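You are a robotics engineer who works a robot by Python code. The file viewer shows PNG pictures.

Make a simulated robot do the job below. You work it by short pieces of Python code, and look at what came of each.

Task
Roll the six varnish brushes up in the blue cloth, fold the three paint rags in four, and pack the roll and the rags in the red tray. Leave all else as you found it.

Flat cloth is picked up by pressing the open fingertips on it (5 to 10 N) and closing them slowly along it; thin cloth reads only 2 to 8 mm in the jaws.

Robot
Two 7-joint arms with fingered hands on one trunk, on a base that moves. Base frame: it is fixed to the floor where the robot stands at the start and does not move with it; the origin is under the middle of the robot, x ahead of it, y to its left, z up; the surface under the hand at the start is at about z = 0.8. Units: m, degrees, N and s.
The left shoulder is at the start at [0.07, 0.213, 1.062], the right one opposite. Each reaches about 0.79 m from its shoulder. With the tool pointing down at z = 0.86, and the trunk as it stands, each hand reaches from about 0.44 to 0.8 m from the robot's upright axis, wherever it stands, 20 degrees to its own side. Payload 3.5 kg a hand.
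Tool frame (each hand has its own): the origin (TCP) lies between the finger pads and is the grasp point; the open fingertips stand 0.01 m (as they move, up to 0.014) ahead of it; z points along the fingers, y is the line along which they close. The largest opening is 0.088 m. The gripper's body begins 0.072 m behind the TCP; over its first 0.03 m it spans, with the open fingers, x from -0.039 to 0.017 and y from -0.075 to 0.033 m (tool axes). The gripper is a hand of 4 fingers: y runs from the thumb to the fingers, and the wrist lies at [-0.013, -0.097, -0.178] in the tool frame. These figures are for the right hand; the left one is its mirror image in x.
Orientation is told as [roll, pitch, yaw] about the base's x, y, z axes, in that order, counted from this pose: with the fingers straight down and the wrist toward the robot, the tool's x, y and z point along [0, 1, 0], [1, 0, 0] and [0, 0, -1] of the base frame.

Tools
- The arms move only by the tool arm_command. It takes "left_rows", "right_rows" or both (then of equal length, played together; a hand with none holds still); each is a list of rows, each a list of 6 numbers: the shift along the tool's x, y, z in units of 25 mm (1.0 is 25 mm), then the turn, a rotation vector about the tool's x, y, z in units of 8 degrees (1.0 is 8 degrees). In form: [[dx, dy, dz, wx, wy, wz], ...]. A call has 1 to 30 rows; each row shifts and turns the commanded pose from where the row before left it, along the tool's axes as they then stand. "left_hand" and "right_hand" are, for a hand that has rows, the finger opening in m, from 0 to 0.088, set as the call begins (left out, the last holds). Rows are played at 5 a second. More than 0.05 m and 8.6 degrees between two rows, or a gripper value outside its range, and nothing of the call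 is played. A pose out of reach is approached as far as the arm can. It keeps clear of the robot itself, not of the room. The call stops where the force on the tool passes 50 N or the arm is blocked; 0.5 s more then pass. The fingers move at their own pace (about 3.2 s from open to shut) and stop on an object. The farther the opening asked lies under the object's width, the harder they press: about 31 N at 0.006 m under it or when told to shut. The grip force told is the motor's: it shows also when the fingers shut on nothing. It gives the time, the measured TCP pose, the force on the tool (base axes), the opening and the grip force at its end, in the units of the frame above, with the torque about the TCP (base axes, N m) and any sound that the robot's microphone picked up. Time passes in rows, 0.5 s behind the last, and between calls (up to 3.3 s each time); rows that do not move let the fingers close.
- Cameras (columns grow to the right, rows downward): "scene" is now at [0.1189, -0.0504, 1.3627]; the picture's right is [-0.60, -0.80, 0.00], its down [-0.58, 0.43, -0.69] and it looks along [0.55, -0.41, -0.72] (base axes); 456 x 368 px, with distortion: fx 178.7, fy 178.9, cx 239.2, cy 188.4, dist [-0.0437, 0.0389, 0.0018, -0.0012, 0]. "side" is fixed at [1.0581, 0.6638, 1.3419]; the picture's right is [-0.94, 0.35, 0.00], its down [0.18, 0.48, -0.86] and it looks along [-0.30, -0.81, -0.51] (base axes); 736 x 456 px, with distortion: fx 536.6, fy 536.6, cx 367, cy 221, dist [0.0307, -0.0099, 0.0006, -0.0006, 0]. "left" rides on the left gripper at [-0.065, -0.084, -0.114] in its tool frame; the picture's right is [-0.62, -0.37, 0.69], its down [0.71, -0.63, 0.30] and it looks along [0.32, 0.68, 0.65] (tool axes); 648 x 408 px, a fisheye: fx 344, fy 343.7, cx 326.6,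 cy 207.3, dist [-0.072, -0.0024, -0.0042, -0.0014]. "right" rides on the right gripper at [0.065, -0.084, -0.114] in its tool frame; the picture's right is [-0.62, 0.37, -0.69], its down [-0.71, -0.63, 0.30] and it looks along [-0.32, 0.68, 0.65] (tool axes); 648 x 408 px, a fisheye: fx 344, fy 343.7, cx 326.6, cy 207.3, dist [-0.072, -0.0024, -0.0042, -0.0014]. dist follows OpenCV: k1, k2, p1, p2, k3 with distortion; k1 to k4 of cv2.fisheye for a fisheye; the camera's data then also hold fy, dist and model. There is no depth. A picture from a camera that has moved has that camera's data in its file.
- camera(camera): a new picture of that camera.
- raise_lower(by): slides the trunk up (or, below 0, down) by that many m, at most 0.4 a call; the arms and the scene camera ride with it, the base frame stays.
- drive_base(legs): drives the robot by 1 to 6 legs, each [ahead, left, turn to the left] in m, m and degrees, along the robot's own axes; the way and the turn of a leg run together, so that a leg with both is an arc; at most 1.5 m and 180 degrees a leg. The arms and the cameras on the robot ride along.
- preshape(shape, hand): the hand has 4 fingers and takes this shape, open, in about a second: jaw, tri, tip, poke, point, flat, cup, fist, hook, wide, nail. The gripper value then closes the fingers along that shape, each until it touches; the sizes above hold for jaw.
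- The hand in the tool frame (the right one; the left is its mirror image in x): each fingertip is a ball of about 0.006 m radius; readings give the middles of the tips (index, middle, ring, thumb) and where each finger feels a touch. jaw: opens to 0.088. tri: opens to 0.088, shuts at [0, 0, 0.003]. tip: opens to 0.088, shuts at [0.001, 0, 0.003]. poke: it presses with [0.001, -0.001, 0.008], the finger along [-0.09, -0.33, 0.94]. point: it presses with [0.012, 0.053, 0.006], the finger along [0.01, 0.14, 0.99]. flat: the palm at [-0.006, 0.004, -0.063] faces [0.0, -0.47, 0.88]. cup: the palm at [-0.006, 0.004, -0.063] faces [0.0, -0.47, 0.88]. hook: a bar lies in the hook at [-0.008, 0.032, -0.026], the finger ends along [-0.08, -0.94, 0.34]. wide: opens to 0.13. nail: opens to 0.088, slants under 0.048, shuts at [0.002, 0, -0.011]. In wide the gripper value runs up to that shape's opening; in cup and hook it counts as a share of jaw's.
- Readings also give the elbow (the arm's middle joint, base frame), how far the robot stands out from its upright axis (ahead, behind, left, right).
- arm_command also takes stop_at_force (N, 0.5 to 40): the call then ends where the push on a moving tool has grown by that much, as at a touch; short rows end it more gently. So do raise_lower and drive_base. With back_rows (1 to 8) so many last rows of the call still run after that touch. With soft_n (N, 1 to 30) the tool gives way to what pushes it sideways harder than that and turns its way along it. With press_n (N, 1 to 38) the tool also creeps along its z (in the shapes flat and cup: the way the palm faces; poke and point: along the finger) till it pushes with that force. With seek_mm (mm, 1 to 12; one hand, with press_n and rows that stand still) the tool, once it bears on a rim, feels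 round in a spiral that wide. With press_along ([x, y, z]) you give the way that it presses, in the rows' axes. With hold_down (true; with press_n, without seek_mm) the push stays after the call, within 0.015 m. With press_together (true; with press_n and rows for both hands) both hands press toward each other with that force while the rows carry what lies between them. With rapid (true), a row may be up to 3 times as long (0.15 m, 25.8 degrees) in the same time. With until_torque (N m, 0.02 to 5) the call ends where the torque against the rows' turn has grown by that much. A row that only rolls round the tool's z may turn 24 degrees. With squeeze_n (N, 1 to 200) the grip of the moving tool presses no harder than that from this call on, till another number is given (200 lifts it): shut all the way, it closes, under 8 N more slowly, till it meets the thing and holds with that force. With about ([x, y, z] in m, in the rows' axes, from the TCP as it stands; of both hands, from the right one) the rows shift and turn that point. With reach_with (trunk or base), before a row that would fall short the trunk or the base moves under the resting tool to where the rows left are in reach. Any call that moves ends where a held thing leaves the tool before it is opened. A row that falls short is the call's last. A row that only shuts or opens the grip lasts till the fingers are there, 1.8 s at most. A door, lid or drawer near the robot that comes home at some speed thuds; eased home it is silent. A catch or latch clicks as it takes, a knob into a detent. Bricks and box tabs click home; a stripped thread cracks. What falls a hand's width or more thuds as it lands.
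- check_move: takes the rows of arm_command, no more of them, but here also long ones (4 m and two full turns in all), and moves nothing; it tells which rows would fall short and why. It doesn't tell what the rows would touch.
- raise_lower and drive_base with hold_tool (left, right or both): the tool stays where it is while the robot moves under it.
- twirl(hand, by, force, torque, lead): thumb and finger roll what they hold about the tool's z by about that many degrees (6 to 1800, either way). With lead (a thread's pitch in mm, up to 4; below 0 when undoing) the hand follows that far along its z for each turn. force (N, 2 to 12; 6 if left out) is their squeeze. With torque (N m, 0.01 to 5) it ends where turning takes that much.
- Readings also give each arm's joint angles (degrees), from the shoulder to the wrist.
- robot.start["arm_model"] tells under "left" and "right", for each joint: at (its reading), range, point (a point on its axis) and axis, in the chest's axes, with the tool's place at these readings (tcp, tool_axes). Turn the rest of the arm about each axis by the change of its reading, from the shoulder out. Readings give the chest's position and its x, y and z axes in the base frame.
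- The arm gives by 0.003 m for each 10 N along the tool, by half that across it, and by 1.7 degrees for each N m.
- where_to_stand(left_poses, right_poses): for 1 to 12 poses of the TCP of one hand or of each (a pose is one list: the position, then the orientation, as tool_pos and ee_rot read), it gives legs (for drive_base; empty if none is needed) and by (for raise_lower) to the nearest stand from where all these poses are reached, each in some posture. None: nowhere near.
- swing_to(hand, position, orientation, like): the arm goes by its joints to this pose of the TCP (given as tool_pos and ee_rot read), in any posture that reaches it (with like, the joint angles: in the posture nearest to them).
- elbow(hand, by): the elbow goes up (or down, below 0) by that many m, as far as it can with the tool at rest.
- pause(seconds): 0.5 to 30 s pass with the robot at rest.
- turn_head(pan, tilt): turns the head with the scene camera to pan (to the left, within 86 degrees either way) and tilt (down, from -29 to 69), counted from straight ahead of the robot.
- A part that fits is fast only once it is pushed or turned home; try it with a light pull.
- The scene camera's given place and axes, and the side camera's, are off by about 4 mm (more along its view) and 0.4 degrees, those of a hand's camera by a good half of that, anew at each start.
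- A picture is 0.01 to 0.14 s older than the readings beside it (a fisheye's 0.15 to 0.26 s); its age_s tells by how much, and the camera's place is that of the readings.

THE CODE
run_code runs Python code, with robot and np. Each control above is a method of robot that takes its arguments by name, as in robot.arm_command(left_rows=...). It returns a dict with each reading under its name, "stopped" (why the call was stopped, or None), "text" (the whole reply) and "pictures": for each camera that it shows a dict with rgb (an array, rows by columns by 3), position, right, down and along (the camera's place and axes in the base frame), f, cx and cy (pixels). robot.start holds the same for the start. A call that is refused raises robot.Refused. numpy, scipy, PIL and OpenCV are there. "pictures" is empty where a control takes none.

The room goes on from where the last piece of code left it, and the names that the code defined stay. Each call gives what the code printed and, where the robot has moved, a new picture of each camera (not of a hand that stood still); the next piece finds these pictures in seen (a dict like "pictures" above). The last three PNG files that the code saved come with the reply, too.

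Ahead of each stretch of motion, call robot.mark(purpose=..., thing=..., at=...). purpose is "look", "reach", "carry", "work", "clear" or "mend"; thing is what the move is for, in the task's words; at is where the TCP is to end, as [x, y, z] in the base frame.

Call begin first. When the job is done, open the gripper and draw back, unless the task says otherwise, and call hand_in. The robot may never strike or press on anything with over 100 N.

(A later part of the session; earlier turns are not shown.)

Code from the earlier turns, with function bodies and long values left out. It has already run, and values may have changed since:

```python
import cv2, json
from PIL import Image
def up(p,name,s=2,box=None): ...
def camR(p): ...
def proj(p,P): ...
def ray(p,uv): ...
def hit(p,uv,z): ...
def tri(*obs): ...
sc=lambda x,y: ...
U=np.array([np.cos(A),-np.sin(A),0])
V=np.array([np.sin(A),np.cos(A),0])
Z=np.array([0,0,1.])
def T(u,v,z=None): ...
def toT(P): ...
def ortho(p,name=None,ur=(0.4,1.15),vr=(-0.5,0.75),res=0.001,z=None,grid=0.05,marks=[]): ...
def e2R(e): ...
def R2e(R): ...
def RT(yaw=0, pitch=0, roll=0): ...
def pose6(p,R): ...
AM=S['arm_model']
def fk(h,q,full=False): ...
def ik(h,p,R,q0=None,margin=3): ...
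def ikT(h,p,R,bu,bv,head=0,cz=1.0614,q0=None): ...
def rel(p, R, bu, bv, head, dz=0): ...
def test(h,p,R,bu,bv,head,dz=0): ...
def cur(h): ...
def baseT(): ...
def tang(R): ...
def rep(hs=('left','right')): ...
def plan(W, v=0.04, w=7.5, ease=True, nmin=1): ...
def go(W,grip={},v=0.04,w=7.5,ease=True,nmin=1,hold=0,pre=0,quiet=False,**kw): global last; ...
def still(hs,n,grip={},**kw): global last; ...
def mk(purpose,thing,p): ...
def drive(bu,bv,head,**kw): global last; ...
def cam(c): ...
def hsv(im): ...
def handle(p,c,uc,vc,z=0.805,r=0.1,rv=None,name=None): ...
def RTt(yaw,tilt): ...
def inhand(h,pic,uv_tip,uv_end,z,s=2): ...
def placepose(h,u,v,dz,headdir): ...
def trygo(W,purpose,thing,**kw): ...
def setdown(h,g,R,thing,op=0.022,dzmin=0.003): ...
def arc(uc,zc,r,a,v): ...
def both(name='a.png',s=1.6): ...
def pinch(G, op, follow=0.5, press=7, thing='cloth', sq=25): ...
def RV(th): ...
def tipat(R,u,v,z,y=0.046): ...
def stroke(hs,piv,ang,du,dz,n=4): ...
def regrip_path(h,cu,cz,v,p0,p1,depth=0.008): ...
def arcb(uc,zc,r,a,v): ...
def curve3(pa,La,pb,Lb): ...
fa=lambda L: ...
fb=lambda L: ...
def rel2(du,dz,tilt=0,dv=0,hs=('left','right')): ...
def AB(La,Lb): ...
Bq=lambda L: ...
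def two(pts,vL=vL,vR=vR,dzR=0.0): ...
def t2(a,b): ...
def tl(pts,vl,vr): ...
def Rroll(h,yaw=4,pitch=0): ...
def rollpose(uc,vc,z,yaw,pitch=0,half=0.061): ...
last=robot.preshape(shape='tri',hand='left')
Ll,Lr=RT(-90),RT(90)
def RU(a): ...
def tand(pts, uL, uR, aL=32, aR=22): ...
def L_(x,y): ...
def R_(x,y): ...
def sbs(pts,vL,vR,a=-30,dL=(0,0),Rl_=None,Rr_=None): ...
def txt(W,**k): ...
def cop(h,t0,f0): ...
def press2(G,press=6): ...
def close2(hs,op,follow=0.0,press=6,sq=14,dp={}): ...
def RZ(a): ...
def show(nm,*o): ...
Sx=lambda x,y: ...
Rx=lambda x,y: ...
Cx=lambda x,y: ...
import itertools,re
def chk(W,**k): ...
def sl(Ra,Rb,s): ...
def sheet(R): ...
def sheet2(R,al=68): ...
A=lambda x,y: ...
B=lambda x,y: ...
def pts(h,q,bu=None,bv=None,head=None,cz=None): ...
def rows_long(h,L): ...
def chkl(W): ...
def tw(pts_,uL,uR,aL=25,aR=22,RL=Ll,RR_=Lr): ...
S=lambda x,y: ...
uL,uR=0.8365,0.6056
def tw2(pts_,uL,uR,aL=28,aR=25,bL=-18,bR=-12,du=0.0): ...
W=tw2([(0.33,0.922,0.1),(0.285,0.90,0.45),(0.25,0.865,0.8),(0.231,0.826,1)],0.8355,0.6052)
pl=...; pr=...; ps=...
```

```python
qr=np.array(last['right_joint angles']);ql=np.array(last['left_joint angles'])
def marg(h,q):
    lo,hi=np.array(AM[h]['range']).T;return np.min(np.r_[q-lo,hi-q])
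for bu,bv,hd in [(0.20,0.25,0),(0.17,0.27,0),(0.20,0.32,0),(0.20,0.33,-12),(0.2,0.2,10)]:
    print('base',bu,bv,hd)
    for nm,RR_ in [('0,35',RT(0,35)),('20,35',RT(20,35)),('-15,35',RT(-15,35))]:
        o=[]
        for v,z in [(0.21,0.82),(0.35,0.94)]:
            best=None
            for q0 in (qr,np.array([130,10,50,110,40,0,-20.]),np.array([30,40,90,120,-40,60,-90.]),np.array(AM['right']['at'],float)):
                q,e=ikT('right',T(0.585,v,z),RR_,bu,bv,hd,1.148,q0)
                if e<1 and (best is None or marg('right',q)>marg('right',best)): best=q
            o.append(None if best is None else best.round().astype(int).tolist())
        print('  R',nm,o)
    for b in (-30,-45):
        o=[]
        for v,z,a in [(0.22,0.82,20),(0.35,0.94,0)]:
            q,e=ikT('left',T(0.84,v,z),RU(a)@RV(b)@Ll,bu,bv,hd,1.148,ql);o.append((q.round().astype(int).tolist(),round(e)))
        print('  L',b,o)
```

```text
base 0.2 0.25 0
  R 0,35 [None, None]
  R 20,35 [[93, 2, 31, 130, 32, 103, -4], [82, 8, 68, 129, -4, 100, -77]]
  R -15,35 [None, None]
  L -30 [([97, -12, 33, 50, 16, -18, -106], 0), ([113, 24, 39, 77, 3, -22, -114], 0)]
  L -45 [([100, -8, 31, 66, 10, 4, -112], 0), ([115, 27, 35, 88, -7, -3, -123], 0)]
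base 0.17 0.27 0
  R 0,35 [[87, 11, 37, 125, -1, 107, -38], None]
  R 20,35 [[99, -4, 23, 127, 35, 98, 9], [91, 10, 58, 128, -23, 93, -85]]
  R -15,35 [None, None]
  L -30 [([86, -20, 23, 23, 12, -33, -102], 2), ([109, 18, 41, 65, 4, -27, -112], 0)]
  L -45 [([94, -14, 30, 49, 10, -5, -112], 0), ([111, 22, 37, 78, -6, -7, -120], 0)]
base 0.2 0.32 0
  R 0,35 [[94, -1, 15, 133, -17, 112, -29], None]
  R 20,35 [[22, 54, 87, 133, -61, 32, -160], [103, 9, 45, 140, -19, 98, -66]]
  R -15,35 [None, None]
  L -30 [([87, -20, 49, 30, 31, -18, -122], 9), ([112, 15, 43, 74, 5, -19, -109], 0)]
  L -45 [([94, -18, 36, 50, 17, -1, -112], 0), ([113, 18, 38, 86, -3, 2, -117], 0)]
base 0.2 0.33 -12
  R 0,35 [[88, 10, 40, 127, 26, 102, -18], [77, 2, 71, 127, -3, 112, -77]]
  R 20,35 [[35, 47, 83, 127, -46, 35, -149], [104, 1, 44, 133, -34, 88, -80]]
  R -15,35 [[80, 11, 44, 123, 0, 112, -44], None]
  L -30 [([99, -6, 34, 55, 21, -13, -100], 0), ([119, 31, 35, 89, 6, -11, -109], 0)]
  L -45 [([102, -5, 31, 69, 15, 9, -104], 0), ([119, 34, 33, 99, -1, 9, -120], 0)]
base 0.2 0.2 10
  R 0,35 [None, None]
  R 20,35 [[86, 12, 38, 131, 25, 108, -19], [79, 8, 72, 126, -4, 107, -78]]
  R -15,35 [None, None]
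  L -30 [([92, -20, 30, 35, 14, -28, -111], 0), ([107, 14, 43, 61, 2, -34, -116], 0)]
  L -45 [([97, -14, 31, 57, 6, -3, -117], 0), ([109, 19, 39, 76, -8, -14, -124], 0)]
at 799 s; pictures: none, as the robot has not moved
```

```python
def lay(ptsS,c,E,half,aL=25,aR=15,bL=-22,yR=-5,pR=35):
    e=np.array([np.cos(np.radians(E)),np.sin(np.radians(E))]);n=np.array([-e[1],e[0]]);W={'left':[],'right':[]}
    for s,z,k in ptsS:
        m=np.array(c)+s*n
        W['left'].append((T(*(m+half*e),z),RZ(E)@RU(aL*k)@RV(bL)@Ll))
        W['right'].append((T(*(m-half*e),z),RZ(E)@RU(aR*k)@RT(yR,pR)))
    return W
pathS=[(-0.057,1.10,0),(0.018,1.052,0),(0.078,1.02,0),(0.128,0.975,0),(0.155,0.935,0),(0.133,0.922,.1),(0.088,0.90,.45),(0.053,0.865,.8),(0.03,0.822,1),(0.0,0.83,1)]
for c,E,pR in itertools.product([(0.775,0.14),(0.80,0.12)],[40,50,60],[35,22]):
    W=lay(pathS,c,E,0.118,pR=pR)
    W0={'left':[(T(0.836,0.26,0.95),RV(-20)@Ll)],'right':[(T(0.607,0.24,0.95),RT(80,10))]}
    print(c,E,pR,chkl({h:W0[h]+W[h] for h in W}))
```

```text
(0.775, 0.14) 40 35 (False, 'right hand would fall short: row 3, 4, 5, 6, 7, 8, 9, 10 (row 3: joint 4 at its end (1 is at the shoulder); short by 0.066 m and 0.0 degrees; another posture of the arm reaches the last pose; with rea')
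(0.775, 0.14) 40 22 (False, 'right hand would fall short: row 3, 4, 5, 6, 7, 8, 9, 10 (row 3: joint 4 at its end (1 is at the shoulder); short by 0.037 m and 0.0 degrees; another posture of the arm reaches the last pose; with rea')
(0.775, 0.14) 50 35 (False, 'right hand would fall short: row 3, 4, 5, 6, 7, 8, 9 (row 3: joint 4 at its end (1 is at the shoulder); short by 0.006 m and 0.0 degrees; another posture of the arm reaches the last pose; with reach_w')
(0.775, 0.14) 50 22 (False, 'right hand would fall short: row 4, 5, 6, 7, 8, 9 (row 4: joint 4 at its end (1 is at the shoulder); short by 0.056 m and 0.0 degrees; another posture of the arm reaches the last pose; with reach_with')
(0.775, 0.14) 60 35 (False, 'right hand would fall short: row 4, 5, 6, 7 (row 4: joint 4 at its end (1 is at the shoulder); short by 0.013 m and 0.0 degrees; another posture of the arm reaches the last pose; with reach_with the r')
(0.775, 0.14) 60 22 (False, 'right hand would fall short: row 4, 5, 6, 7, 8 (row 4: joint 4 at its end (1 is at the shoulder); short by 0.008 m and 0.0 degrees; another posture of the arm reaches the last pose; with reach_with th')
(0.8, 0.12) 40 35 (False, 'right hand would fall short: row 3, 4, 5, 6, 7, 8, 9 (row 3: joint 4 at its end (1 is at the shoulder); short by 0.027 m and 0.0 degrees; another posture of the arm reaches the last pose; with reach_w')
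(0.8, 0.12) 40 22 (False, 'right hand would fall short: row 4, 5, 6, 7, 8, 9 (row 4: joint 4 at its end (1 is at the shoulder); short by 0.067 m and 0.0 degrees; another posture of the arm reaches the last pose; with reach_with')
(0.8, 0.12) 50 35 (False, 'right hand would fall short: row 4, 5, 6, 7, 8 (row 4: joint 4 at its end (1 is at the shoulder); short by 0.035 m and 0.0 degrees; another posture of the arm reaches the last pose; with reach_with th')
(0.8, 0.12) 50 22 (False, 'right hand would fall short: row 4, 5, 6, 7, 8 (row 4: joint 4 at its end (1 is at the shoulder); short by 0.021 m and 0.0 degrees; another posture of the arm reaches the last pose; with reach_with th')
(0.8, 0.12) 60 35 (False, 'right hand would fall short: row 5, 6 (row 5: joint 4 at its end (1 is at the shoulder); short by 0.034 m and 0.0 degrees; another posture of the arm reaches the last pose; with reach_with the robot l')
(0.8, 0.12) 60 22 (False, 'right hand would fall short: row 5, 6, 7 (row 5: joint 4 at its end (1 is at the shoulder); short by 0.034 m and 0.0 degrees; another posture of the arm reaches the last pose; with reach_with the robo')
at 799 s; pictures: scene, side
```

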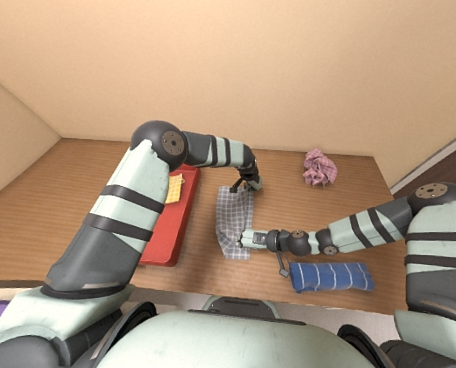

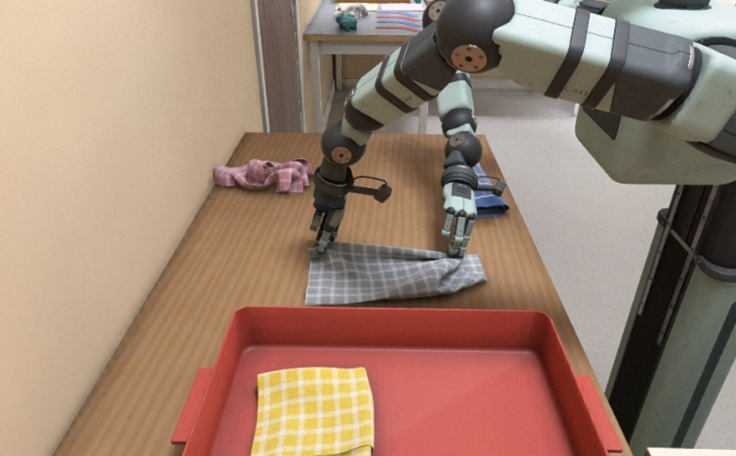

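```python
for c,E,pR in itertools.product([(0.845,0.14),(0.84,0.19),(0.87,0.17)],[45,60],[35,25]):
    W=lay(pathS,c,E,0.118,pR=pR)
    W0={'left':[(T(0.86,0.26,0.95),RV(-20)@Ll)],'right':[(T(0.64,0.22,0.95),RT(80,10))]}
    r=chkl({h:W0[h]+W[h] for h in W});print(c,E,pR,r[0],r[1][:330])
```

```text
(0.845, 0.14) 45 35 False left hand would fall short: row 11 (row 11: joint 2 at its end (1 is at the shoulder); short by 0.016 m and 0.0 degrees; another posture of the arm reaches the last pose; with reach_with the robot loo | right hand would fall short: row 4, 5, 6, 7 (row 4: joint 4 at its end (1 is at the shoulder); short by 0.006 m and 0.0 degrees
(0.845, 0.14) 45 25 False left hand would fall short: row 11 (row 11: joint 2 at its end (1 is at the shoulder); short by 0.016 m and 0.0 degrees; another posture of the arm reaches the last pose; with reach_with the robot loo | right hand would fall short: row 5, 6, 7 (row 5: joint 4 at its end (1 is at the shoulder); short by 0.052 m and 0.0 degrees; a
(0.845, 0.14) 60 35 False left hand would fall short: row 11 (row 11: joint 2 at its end (1 is at the shoulder); short by 0.008 m and 0.0 degrees; another posture of the arm reaches the last pose; with reach_with the robot loo
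(0.845, 0.14) 60 25 False left hand would fall short: row 11 (row 11: joint 2 at its end (1 is at the shoulder); short by 0.008 m and 0.0 degrees; another posture of the arm reaches the last pose; with reach_with the robot loo
(0.84, 0.19) 45 35 False right hand would fall short: row 4, 5, 6, 7 (row 4: joint 4 at its end (1 is at the shoulder); short by 0.012 m and 0.0 degrees; another posture of the arm reaches the last pose; with reach_with the r
(0.84, 0.19) 45 25 False right hand would fall short: row 5, 6 (row 5: joint 4 at its end (1 is at the shoulder); short by 0.045 m and 0.0 degrees; another posture of the arm reaches the last pose; with reach_with the robot l
(0.84, 0.19) 60 35 True 
(0.84, 0.19) 60 25 True 
(0.87, 0.17) 45 35 False left hand would fall short: row 11 (row 11: the arm is stretched; short by 0.016 m and 0.0 degrees; the last pose is in reach with the trunk moved by -0.1 m; with reach_with the robot looks for a plac
(0.87, 0.17) 45 25 False left hand would fall short: row 11 (row 11: the arm is stretched; short by 0.016 m and 0.0 degrees; the last pose is in reach with the trunk moved by -0.1 m; with reach_with the robot looks for a plac
(0.87, 0.17) 60 35 True 
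(0.87, 0.17) 60 25 True
at 799 s; pictures: scene, side
```

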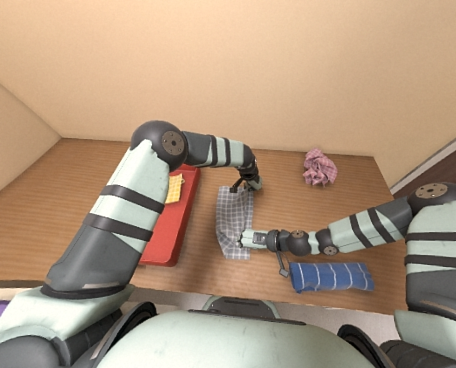

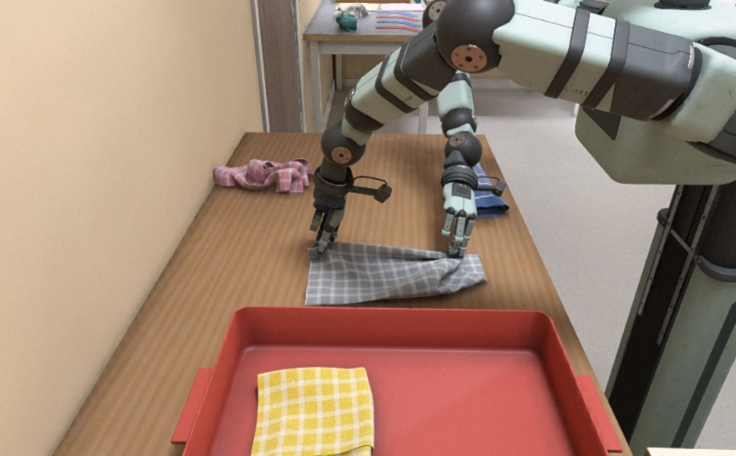

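```python
cG,EG=(0.84,0.19),60
Wh=lay([(-0.057,1.10,0)],cG,EG,0.1155,pR=35)
def mid(E,m,z,half,Rl_,Rr_):
    e=np.array([np.cos(np.radians(E)),np.sin(np.radians(E))]);m=np.array(m)
    return (T(*(m+half*e),z),Rl_),(T(*(m-half*e),z),Rr_)
a1,b1=mid(3,(0.735,0.26),0.95,0.115,RZ(3)@RV(-20)@Ll,RT(80,15))
a2,b2=mid(25,(0.80,0.21),1.07,0.115,RZ(25)@RV(-22)@Ll,RT(68,25))
W={'left':[a1,a2]+Wh['left'],'right':[b1,b2]+Wh['right']}
print(txt(W,v=0.03))
if trygo(W,'mend','gray paint rag',v=0.03,hold=2):
    robot.pause(seconds=2)
    ps=cam('side');pc=cam('scene');pl=cam('left');pr=cam('right')
    both();up(ps,'b.png',4,(200,20,420,250));up(pc,'c.png',5,(170,70,370,250))
```

```text
16 rows: every row is in reach
L t 803.7 uvz [0.9475 0.2607 1.1007] ypr [-30.2  -0.2  22.2] F [-1.4, -1.4, -0.7] gap 0.0 grip 14.1 q [128, -3, 46, 57, 47, -20, -57] {}
R t 803.7 uvz [0.832  0.0613 1.0986] ypr [55.2 34.7 -0.1] F [0.7, 1.4, -0.4] gap 0.0 grip 14.3 q [137, 55, 36, 106, -6, -18, -74] {}
at 806 s; pictures: scene, right, left, side, a.png, b.png, c.png
```

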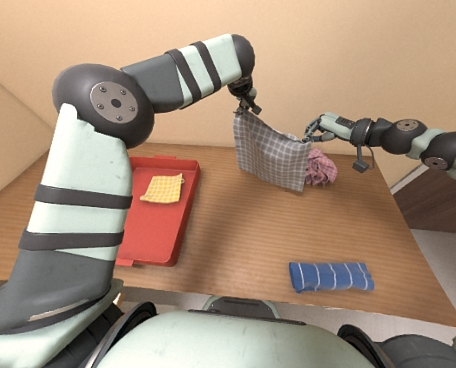

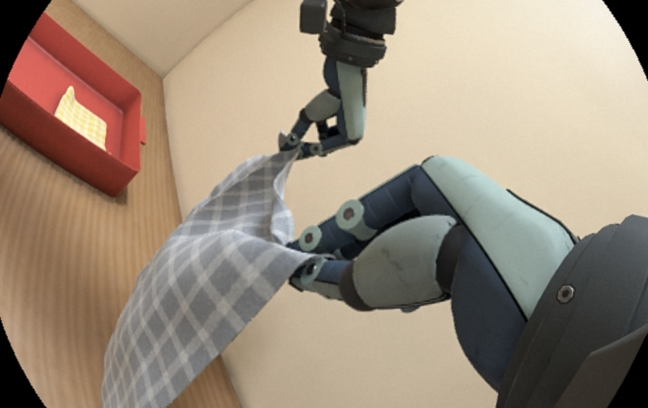

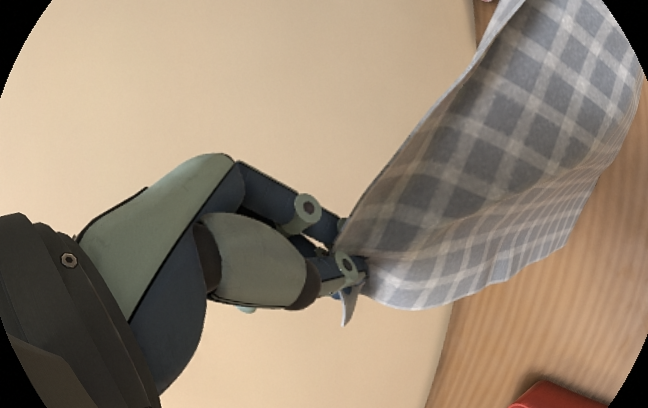

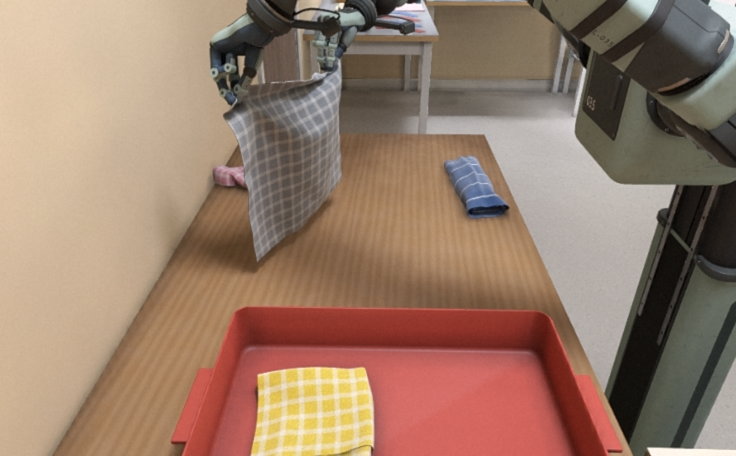

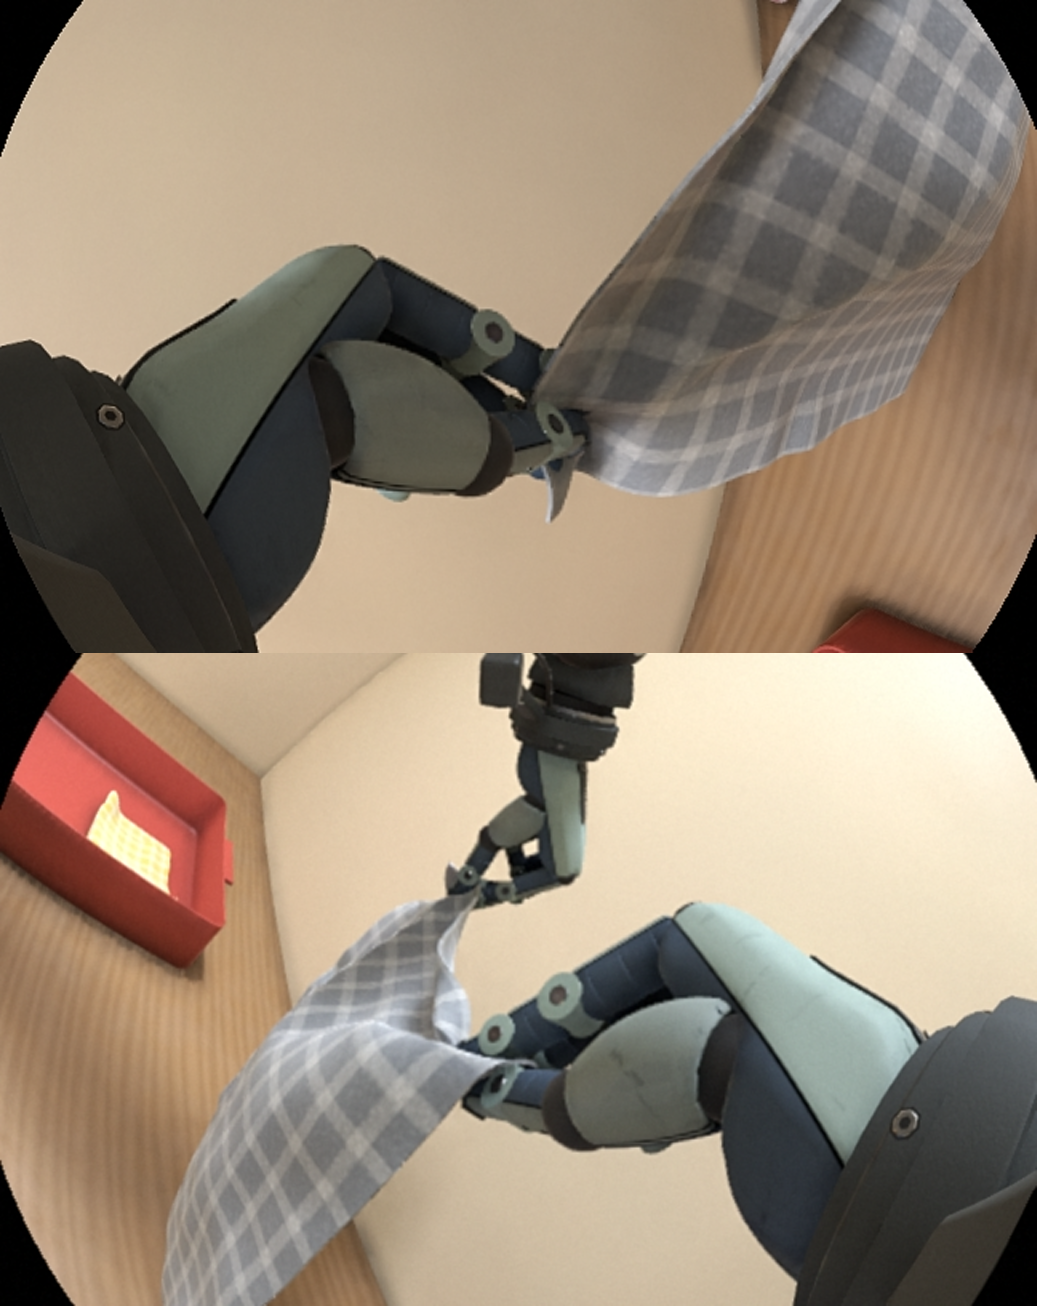

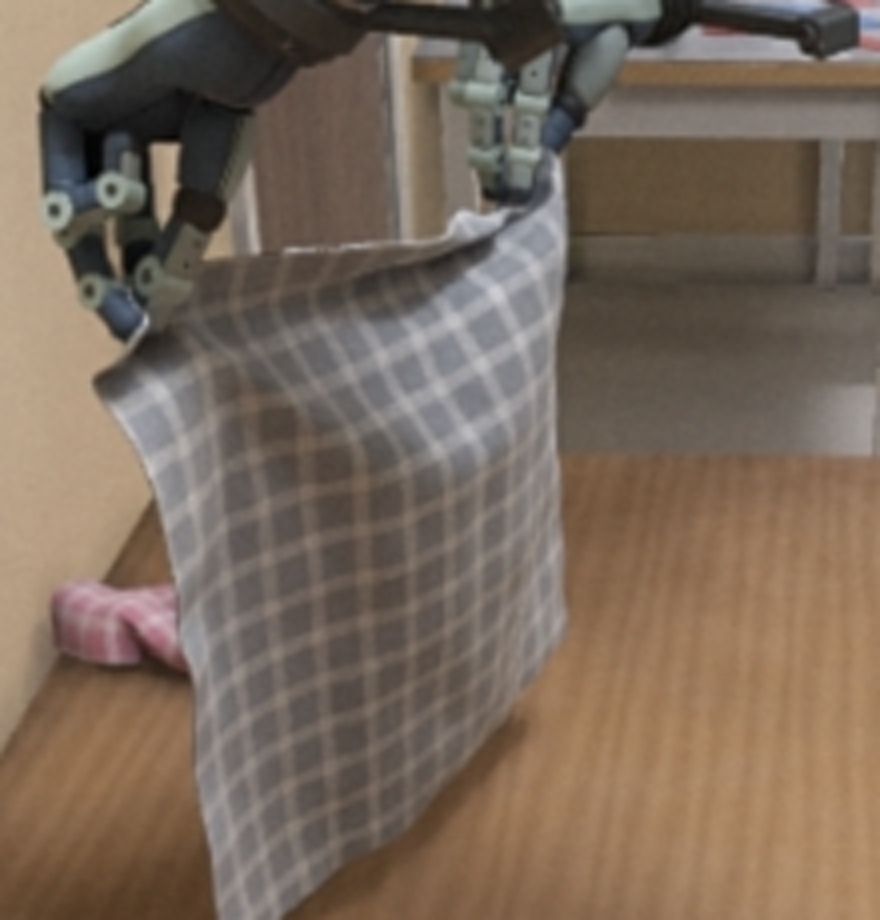

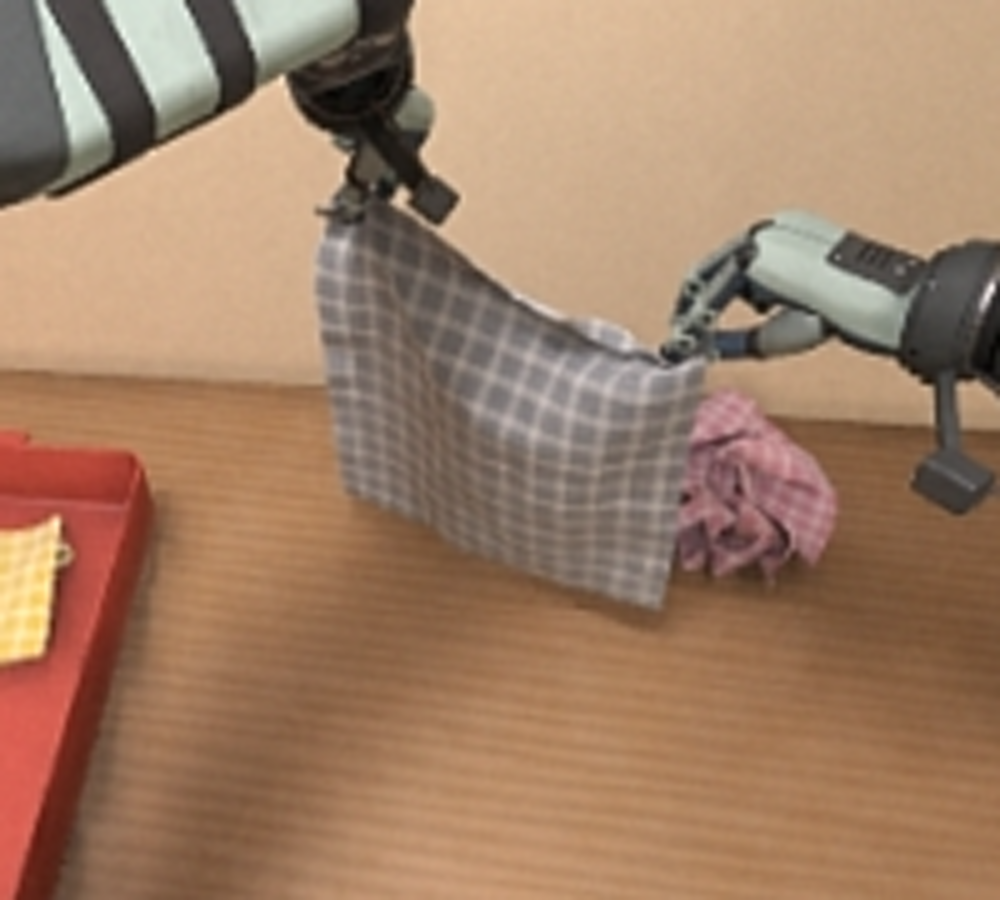

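```python
W=lay([(-0.057,1.088,0)],cG,EG,0.1255,pR=35)
mk('work','gray paint rag',W['left'][0][0]);go(W,v=0.006,hold=2)
ps=cam('side');pc=cam('scene');pl=cam('left');pr=cam('right')
up(ps,'b.png',4,(200,20,420,280));up(pc,'c.png',5,(170,70,370,250))
```

```text
L t 806.9 uvz [0.9508 0.2686 1.0875] ypr [-30.   -0.2  21.6] F [-5.2, -4.0, -0.7] gap 0.0 grip 13.8 q [127, -2, 46, 58, 46, -18, -57] {}
R t 806.9 uvz [0.8274 0.0543 1.088 ] ypr [55.  35.3  0.3] F [5.1, 4.5, -0.4] gap 0.0 grip 14.2 q [136, 57, 35, 107, -7, -18, -76] {}
at 808 s; pictures: scene, right, left, side, b.png, c.png
```

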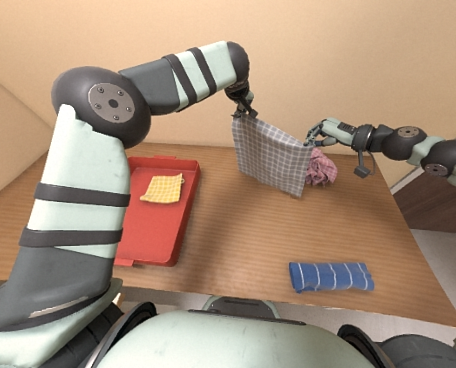

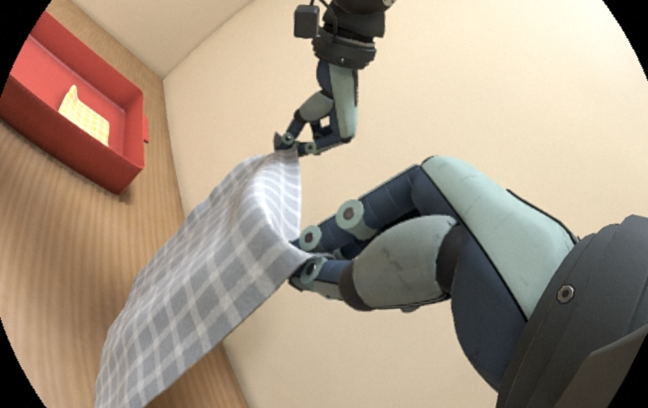

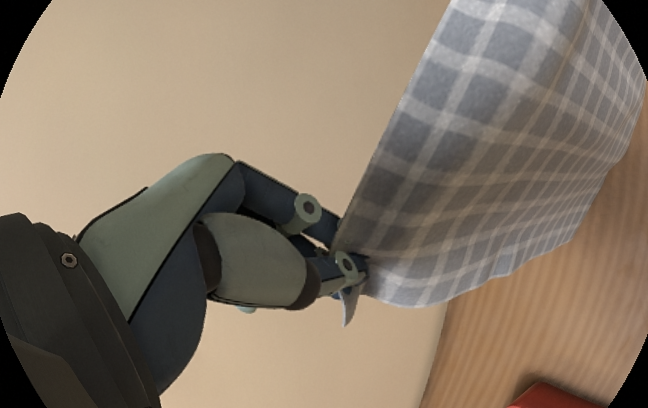

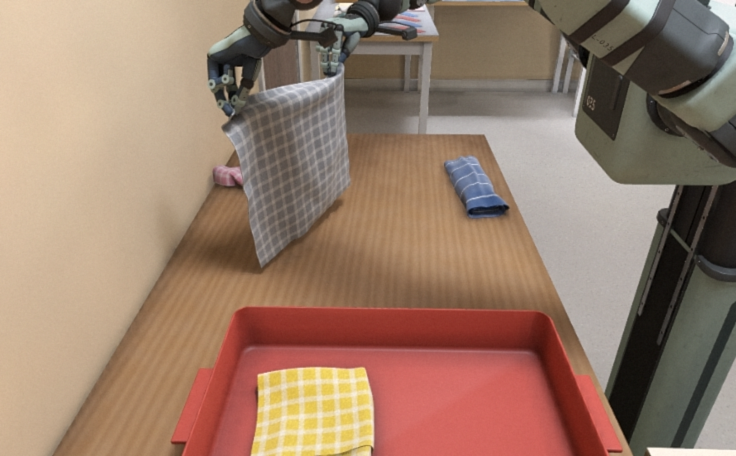

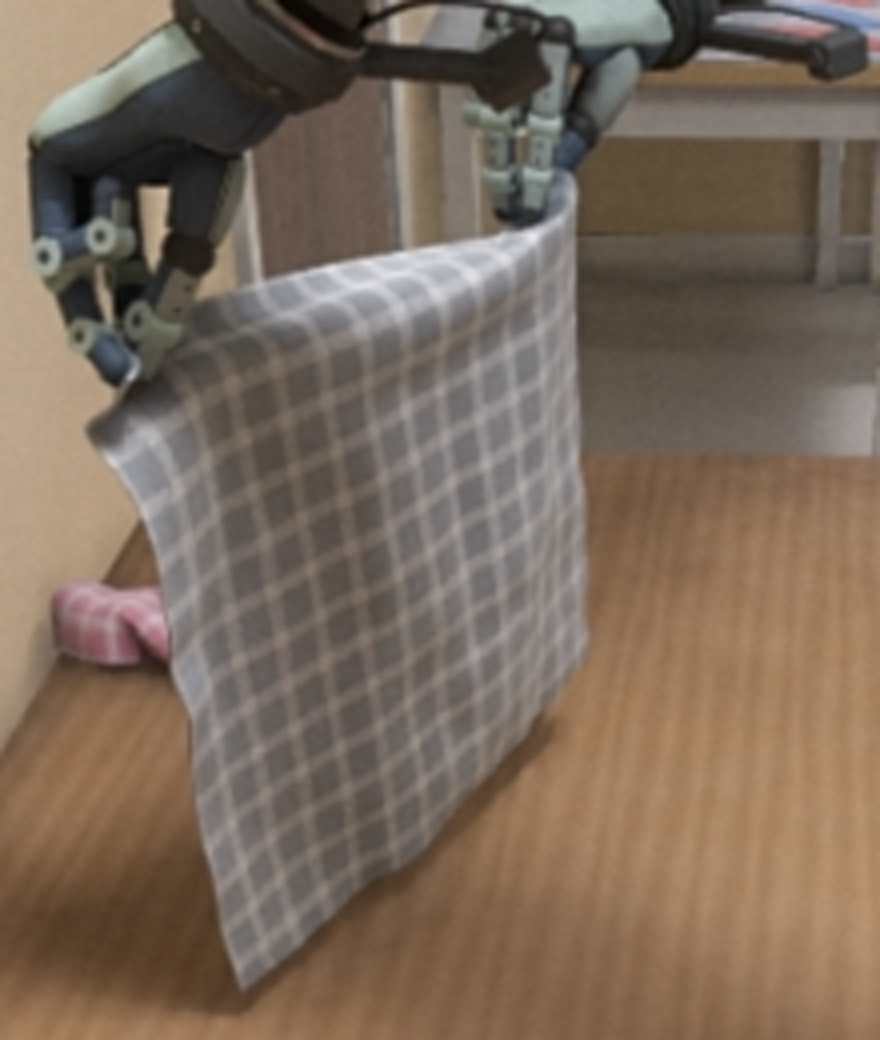

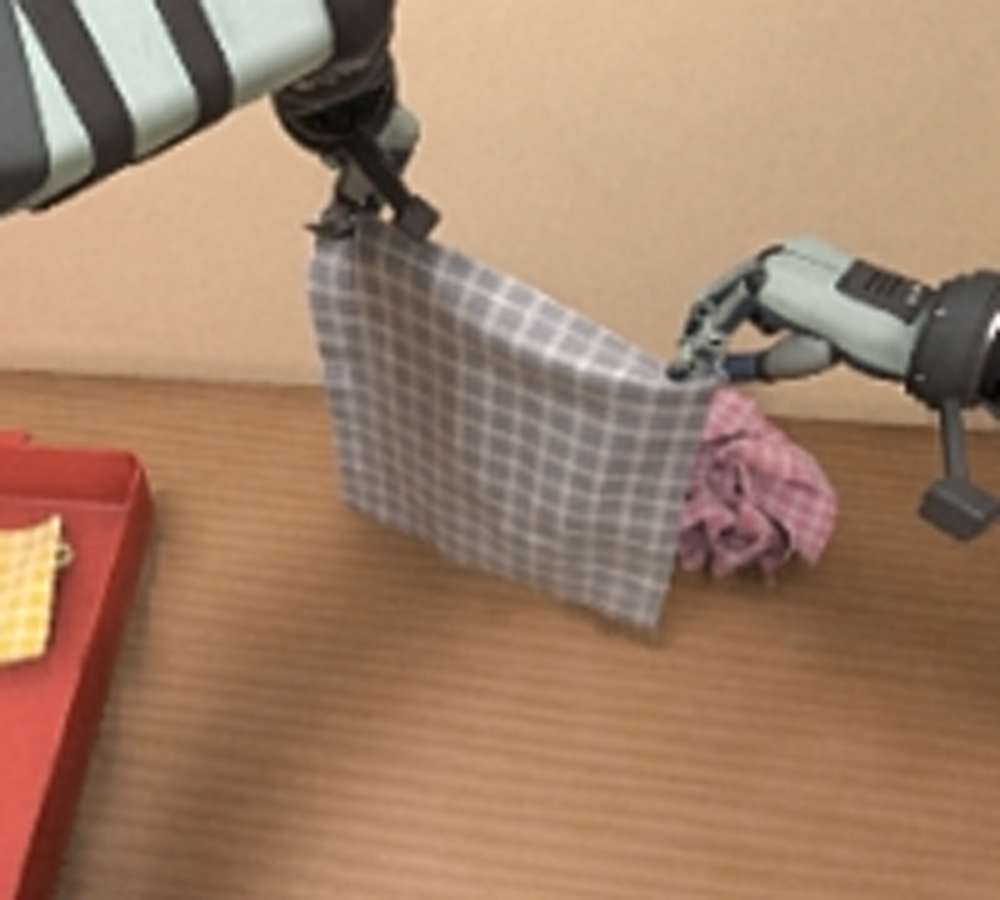

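```python
W=lay([(-0.045,1.073,0),(0.018,1.052,0),(0.078,1.02,0),(0.128,0.975,0),(0.155,0.935,0)],cG,EG,0.1187,pR=35)
print(txt(W,v=0.025))
def orthoE(p,c,E,sr=(-0.04,0.2),er=(-0.18,0.18),z=0.802,res=0.0005):
    # picture with e (top edge direction) up and n (sweep direction) to the left
    e=np.array([np.cos(np.radians(E)),np.sin(np.radians(E))]);n=np.array([-e[1],e[0]])
    es=np.arange(er[1],er[0],-res);ss=np.arange(sr[1],sr[0],-res)
    G2=np.array(c)+es[:,None,None]*e+ss[None,:,None]*n
    G=G2[...,:1]*U+G2[...,1:]*V+z*Z
    m=proj(p,G).astype(np.float32);im=cv2.remap(p['rgb'],m[...,0],m[...,1],cv2.INTER_CUBIC);ov=im.copy()
    ge=np.arange(np.ceil(er[0]/0.05)*0.05,er[1],0.05);gs=np.arange(np.ceil(sr[0]/0.05)*0.05,sr[1],0.05)
    for a in ge: y=int(round((er[1]-a)/res));cv2.line(ov,(0,y),(im.shape[1],y),(255,255,255),1)
    for a in gs: x=int(round((sr[1]-a)/res));cv2.line(ov,(x,0),(x,im.shape[0]),(255,255,255),1)
    im=cv2.addWeighted(ov,0.3,im,0.7,0)
    for a in ge: cv2.putText(im,'%.2f'%a,(2,int(round((er[1]-a)/res))-2),0,0.4,(0,255,255),1)
    for a in gs: cv2.putText(im,'%.2f'%a,(int(round((sr[1]-a)/res))-16,12),0,0.4,(0,255,255),1)
    return im
def shots():
    global ps,pc,pl,pr
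    ps=cam('side');pc=cam('scene');pl=cam('left');pr=cam('right')
if trygo(W,'work','gray paint rag',v=0.025,hold=1):
    shots();both()
    Image.fromarray(np.hstack([orthoE(p,cG,EG,z=0.80) for p in (ps,pc,pr)])).save('b.png')
```

```text
11 rows: every row is in reach
L t 810.9 uvz [0.7677 0.3717 0.9349] ypr [-30.    0.2  22.1] F [-1.4, -1.5, -0.3] gap 0.0 grip 14.2 q [131, 27, 41, 126, 45, 28, -40] {}
R t 810.9 uvz [0.6461 0.1639 0.9348] ypr [55.  34.8 -0.2] F [1.4, 1.5, -0.5] gap 0.0 grip 14.3 q [104, 57, 32, 144, -30, 24, -116] {}
at 811 s; pictures: scene, right, left, side, a.png, b.png
```

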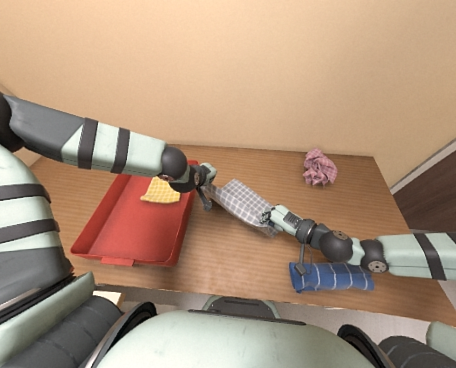

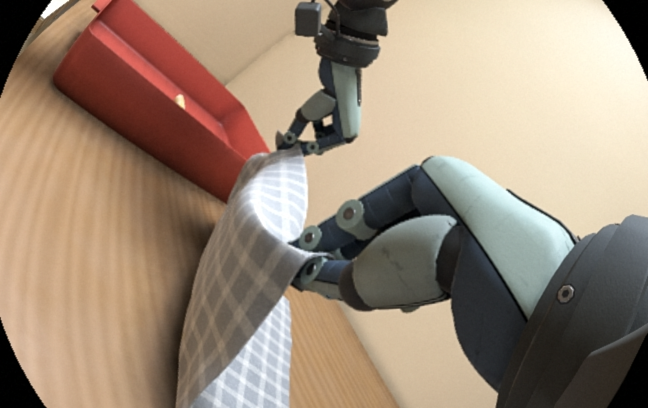

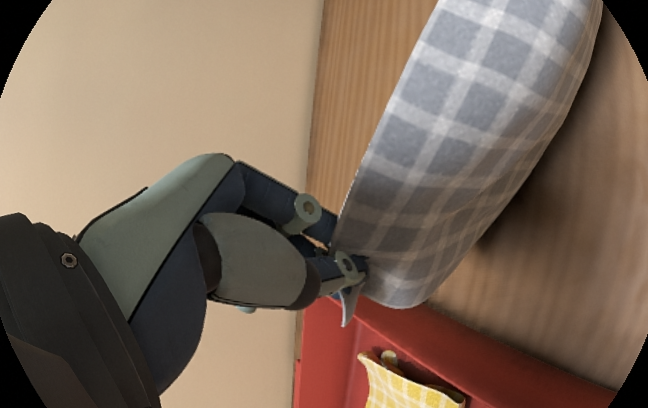

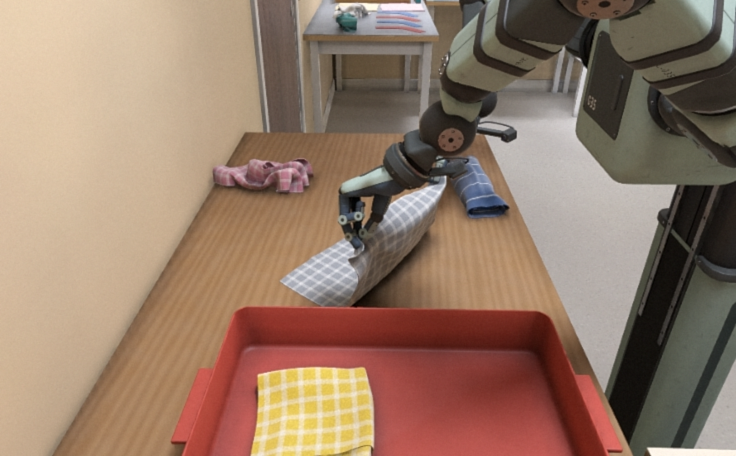

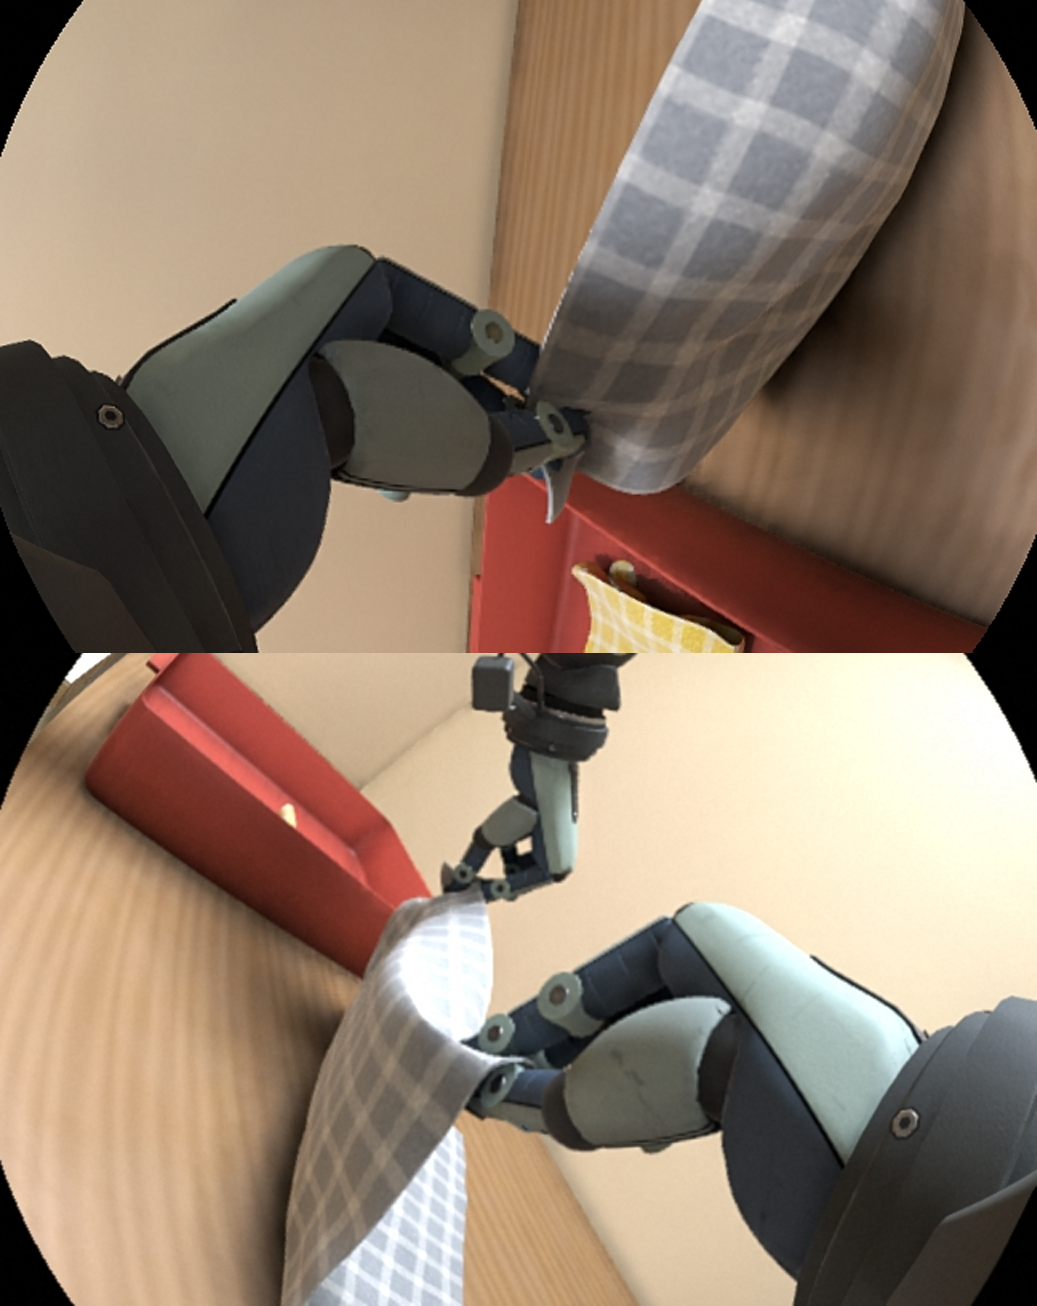

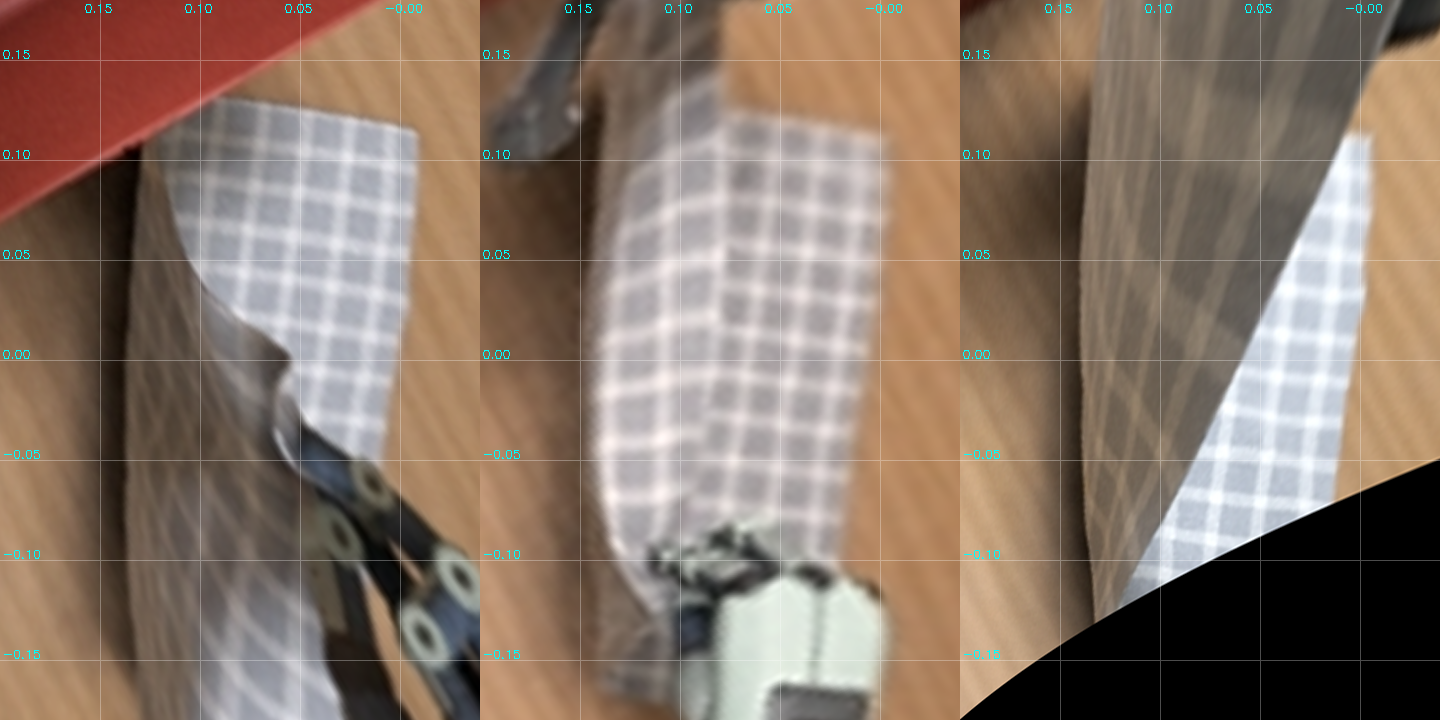

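```python
cG,EG=(0.817,0.172),53.3
W1=lay([(0.122,0.922,0.1)],(0.826,0.180),56.5,0.1203,pR=35,yR=-2)
W2=lay([(0.085,0.90,0.45),(0.052,0.865,0.8),(0.030,0.825,1)],cG,EG,0.1203,pR=35,yR=0)
W={h:W1[h]+W2[h] for h in W1}
print(txt(W,v=0.02))
if trygo(W,'work','gray paint rag',v=0.02,hold=1):
    shots();both()
    Image.fromarray(np.hstack([orthoE(p,cG,EG,z=0.803) for p in (ps,pc,pl)])).save('b.png')
    up(ps,'c.png',5,(250,170,450,320))
```

```text
9 rows: every row is in reach
L t 814.5 uvz [0.865  0.2869 0.8243] ypr [-36.5 -24.7  22.2] F [-2.0, -1.9, -0.7] gap 0.0 grip 13.8 q [104, -7, 37, 64, 45, -12, -60] {}
R t 814.5 uvz [0.7214 0.0935 0.8251] ypr [42.9 33.7 18.4] F [1.4, 1.7, 0.1] gap 0.0 grip 14.3 q [89, 53, 31, 109, -38, -6, -93] {}
at 815 s; pictures: scene, right, left, side, a.png, b.png, c.png
```

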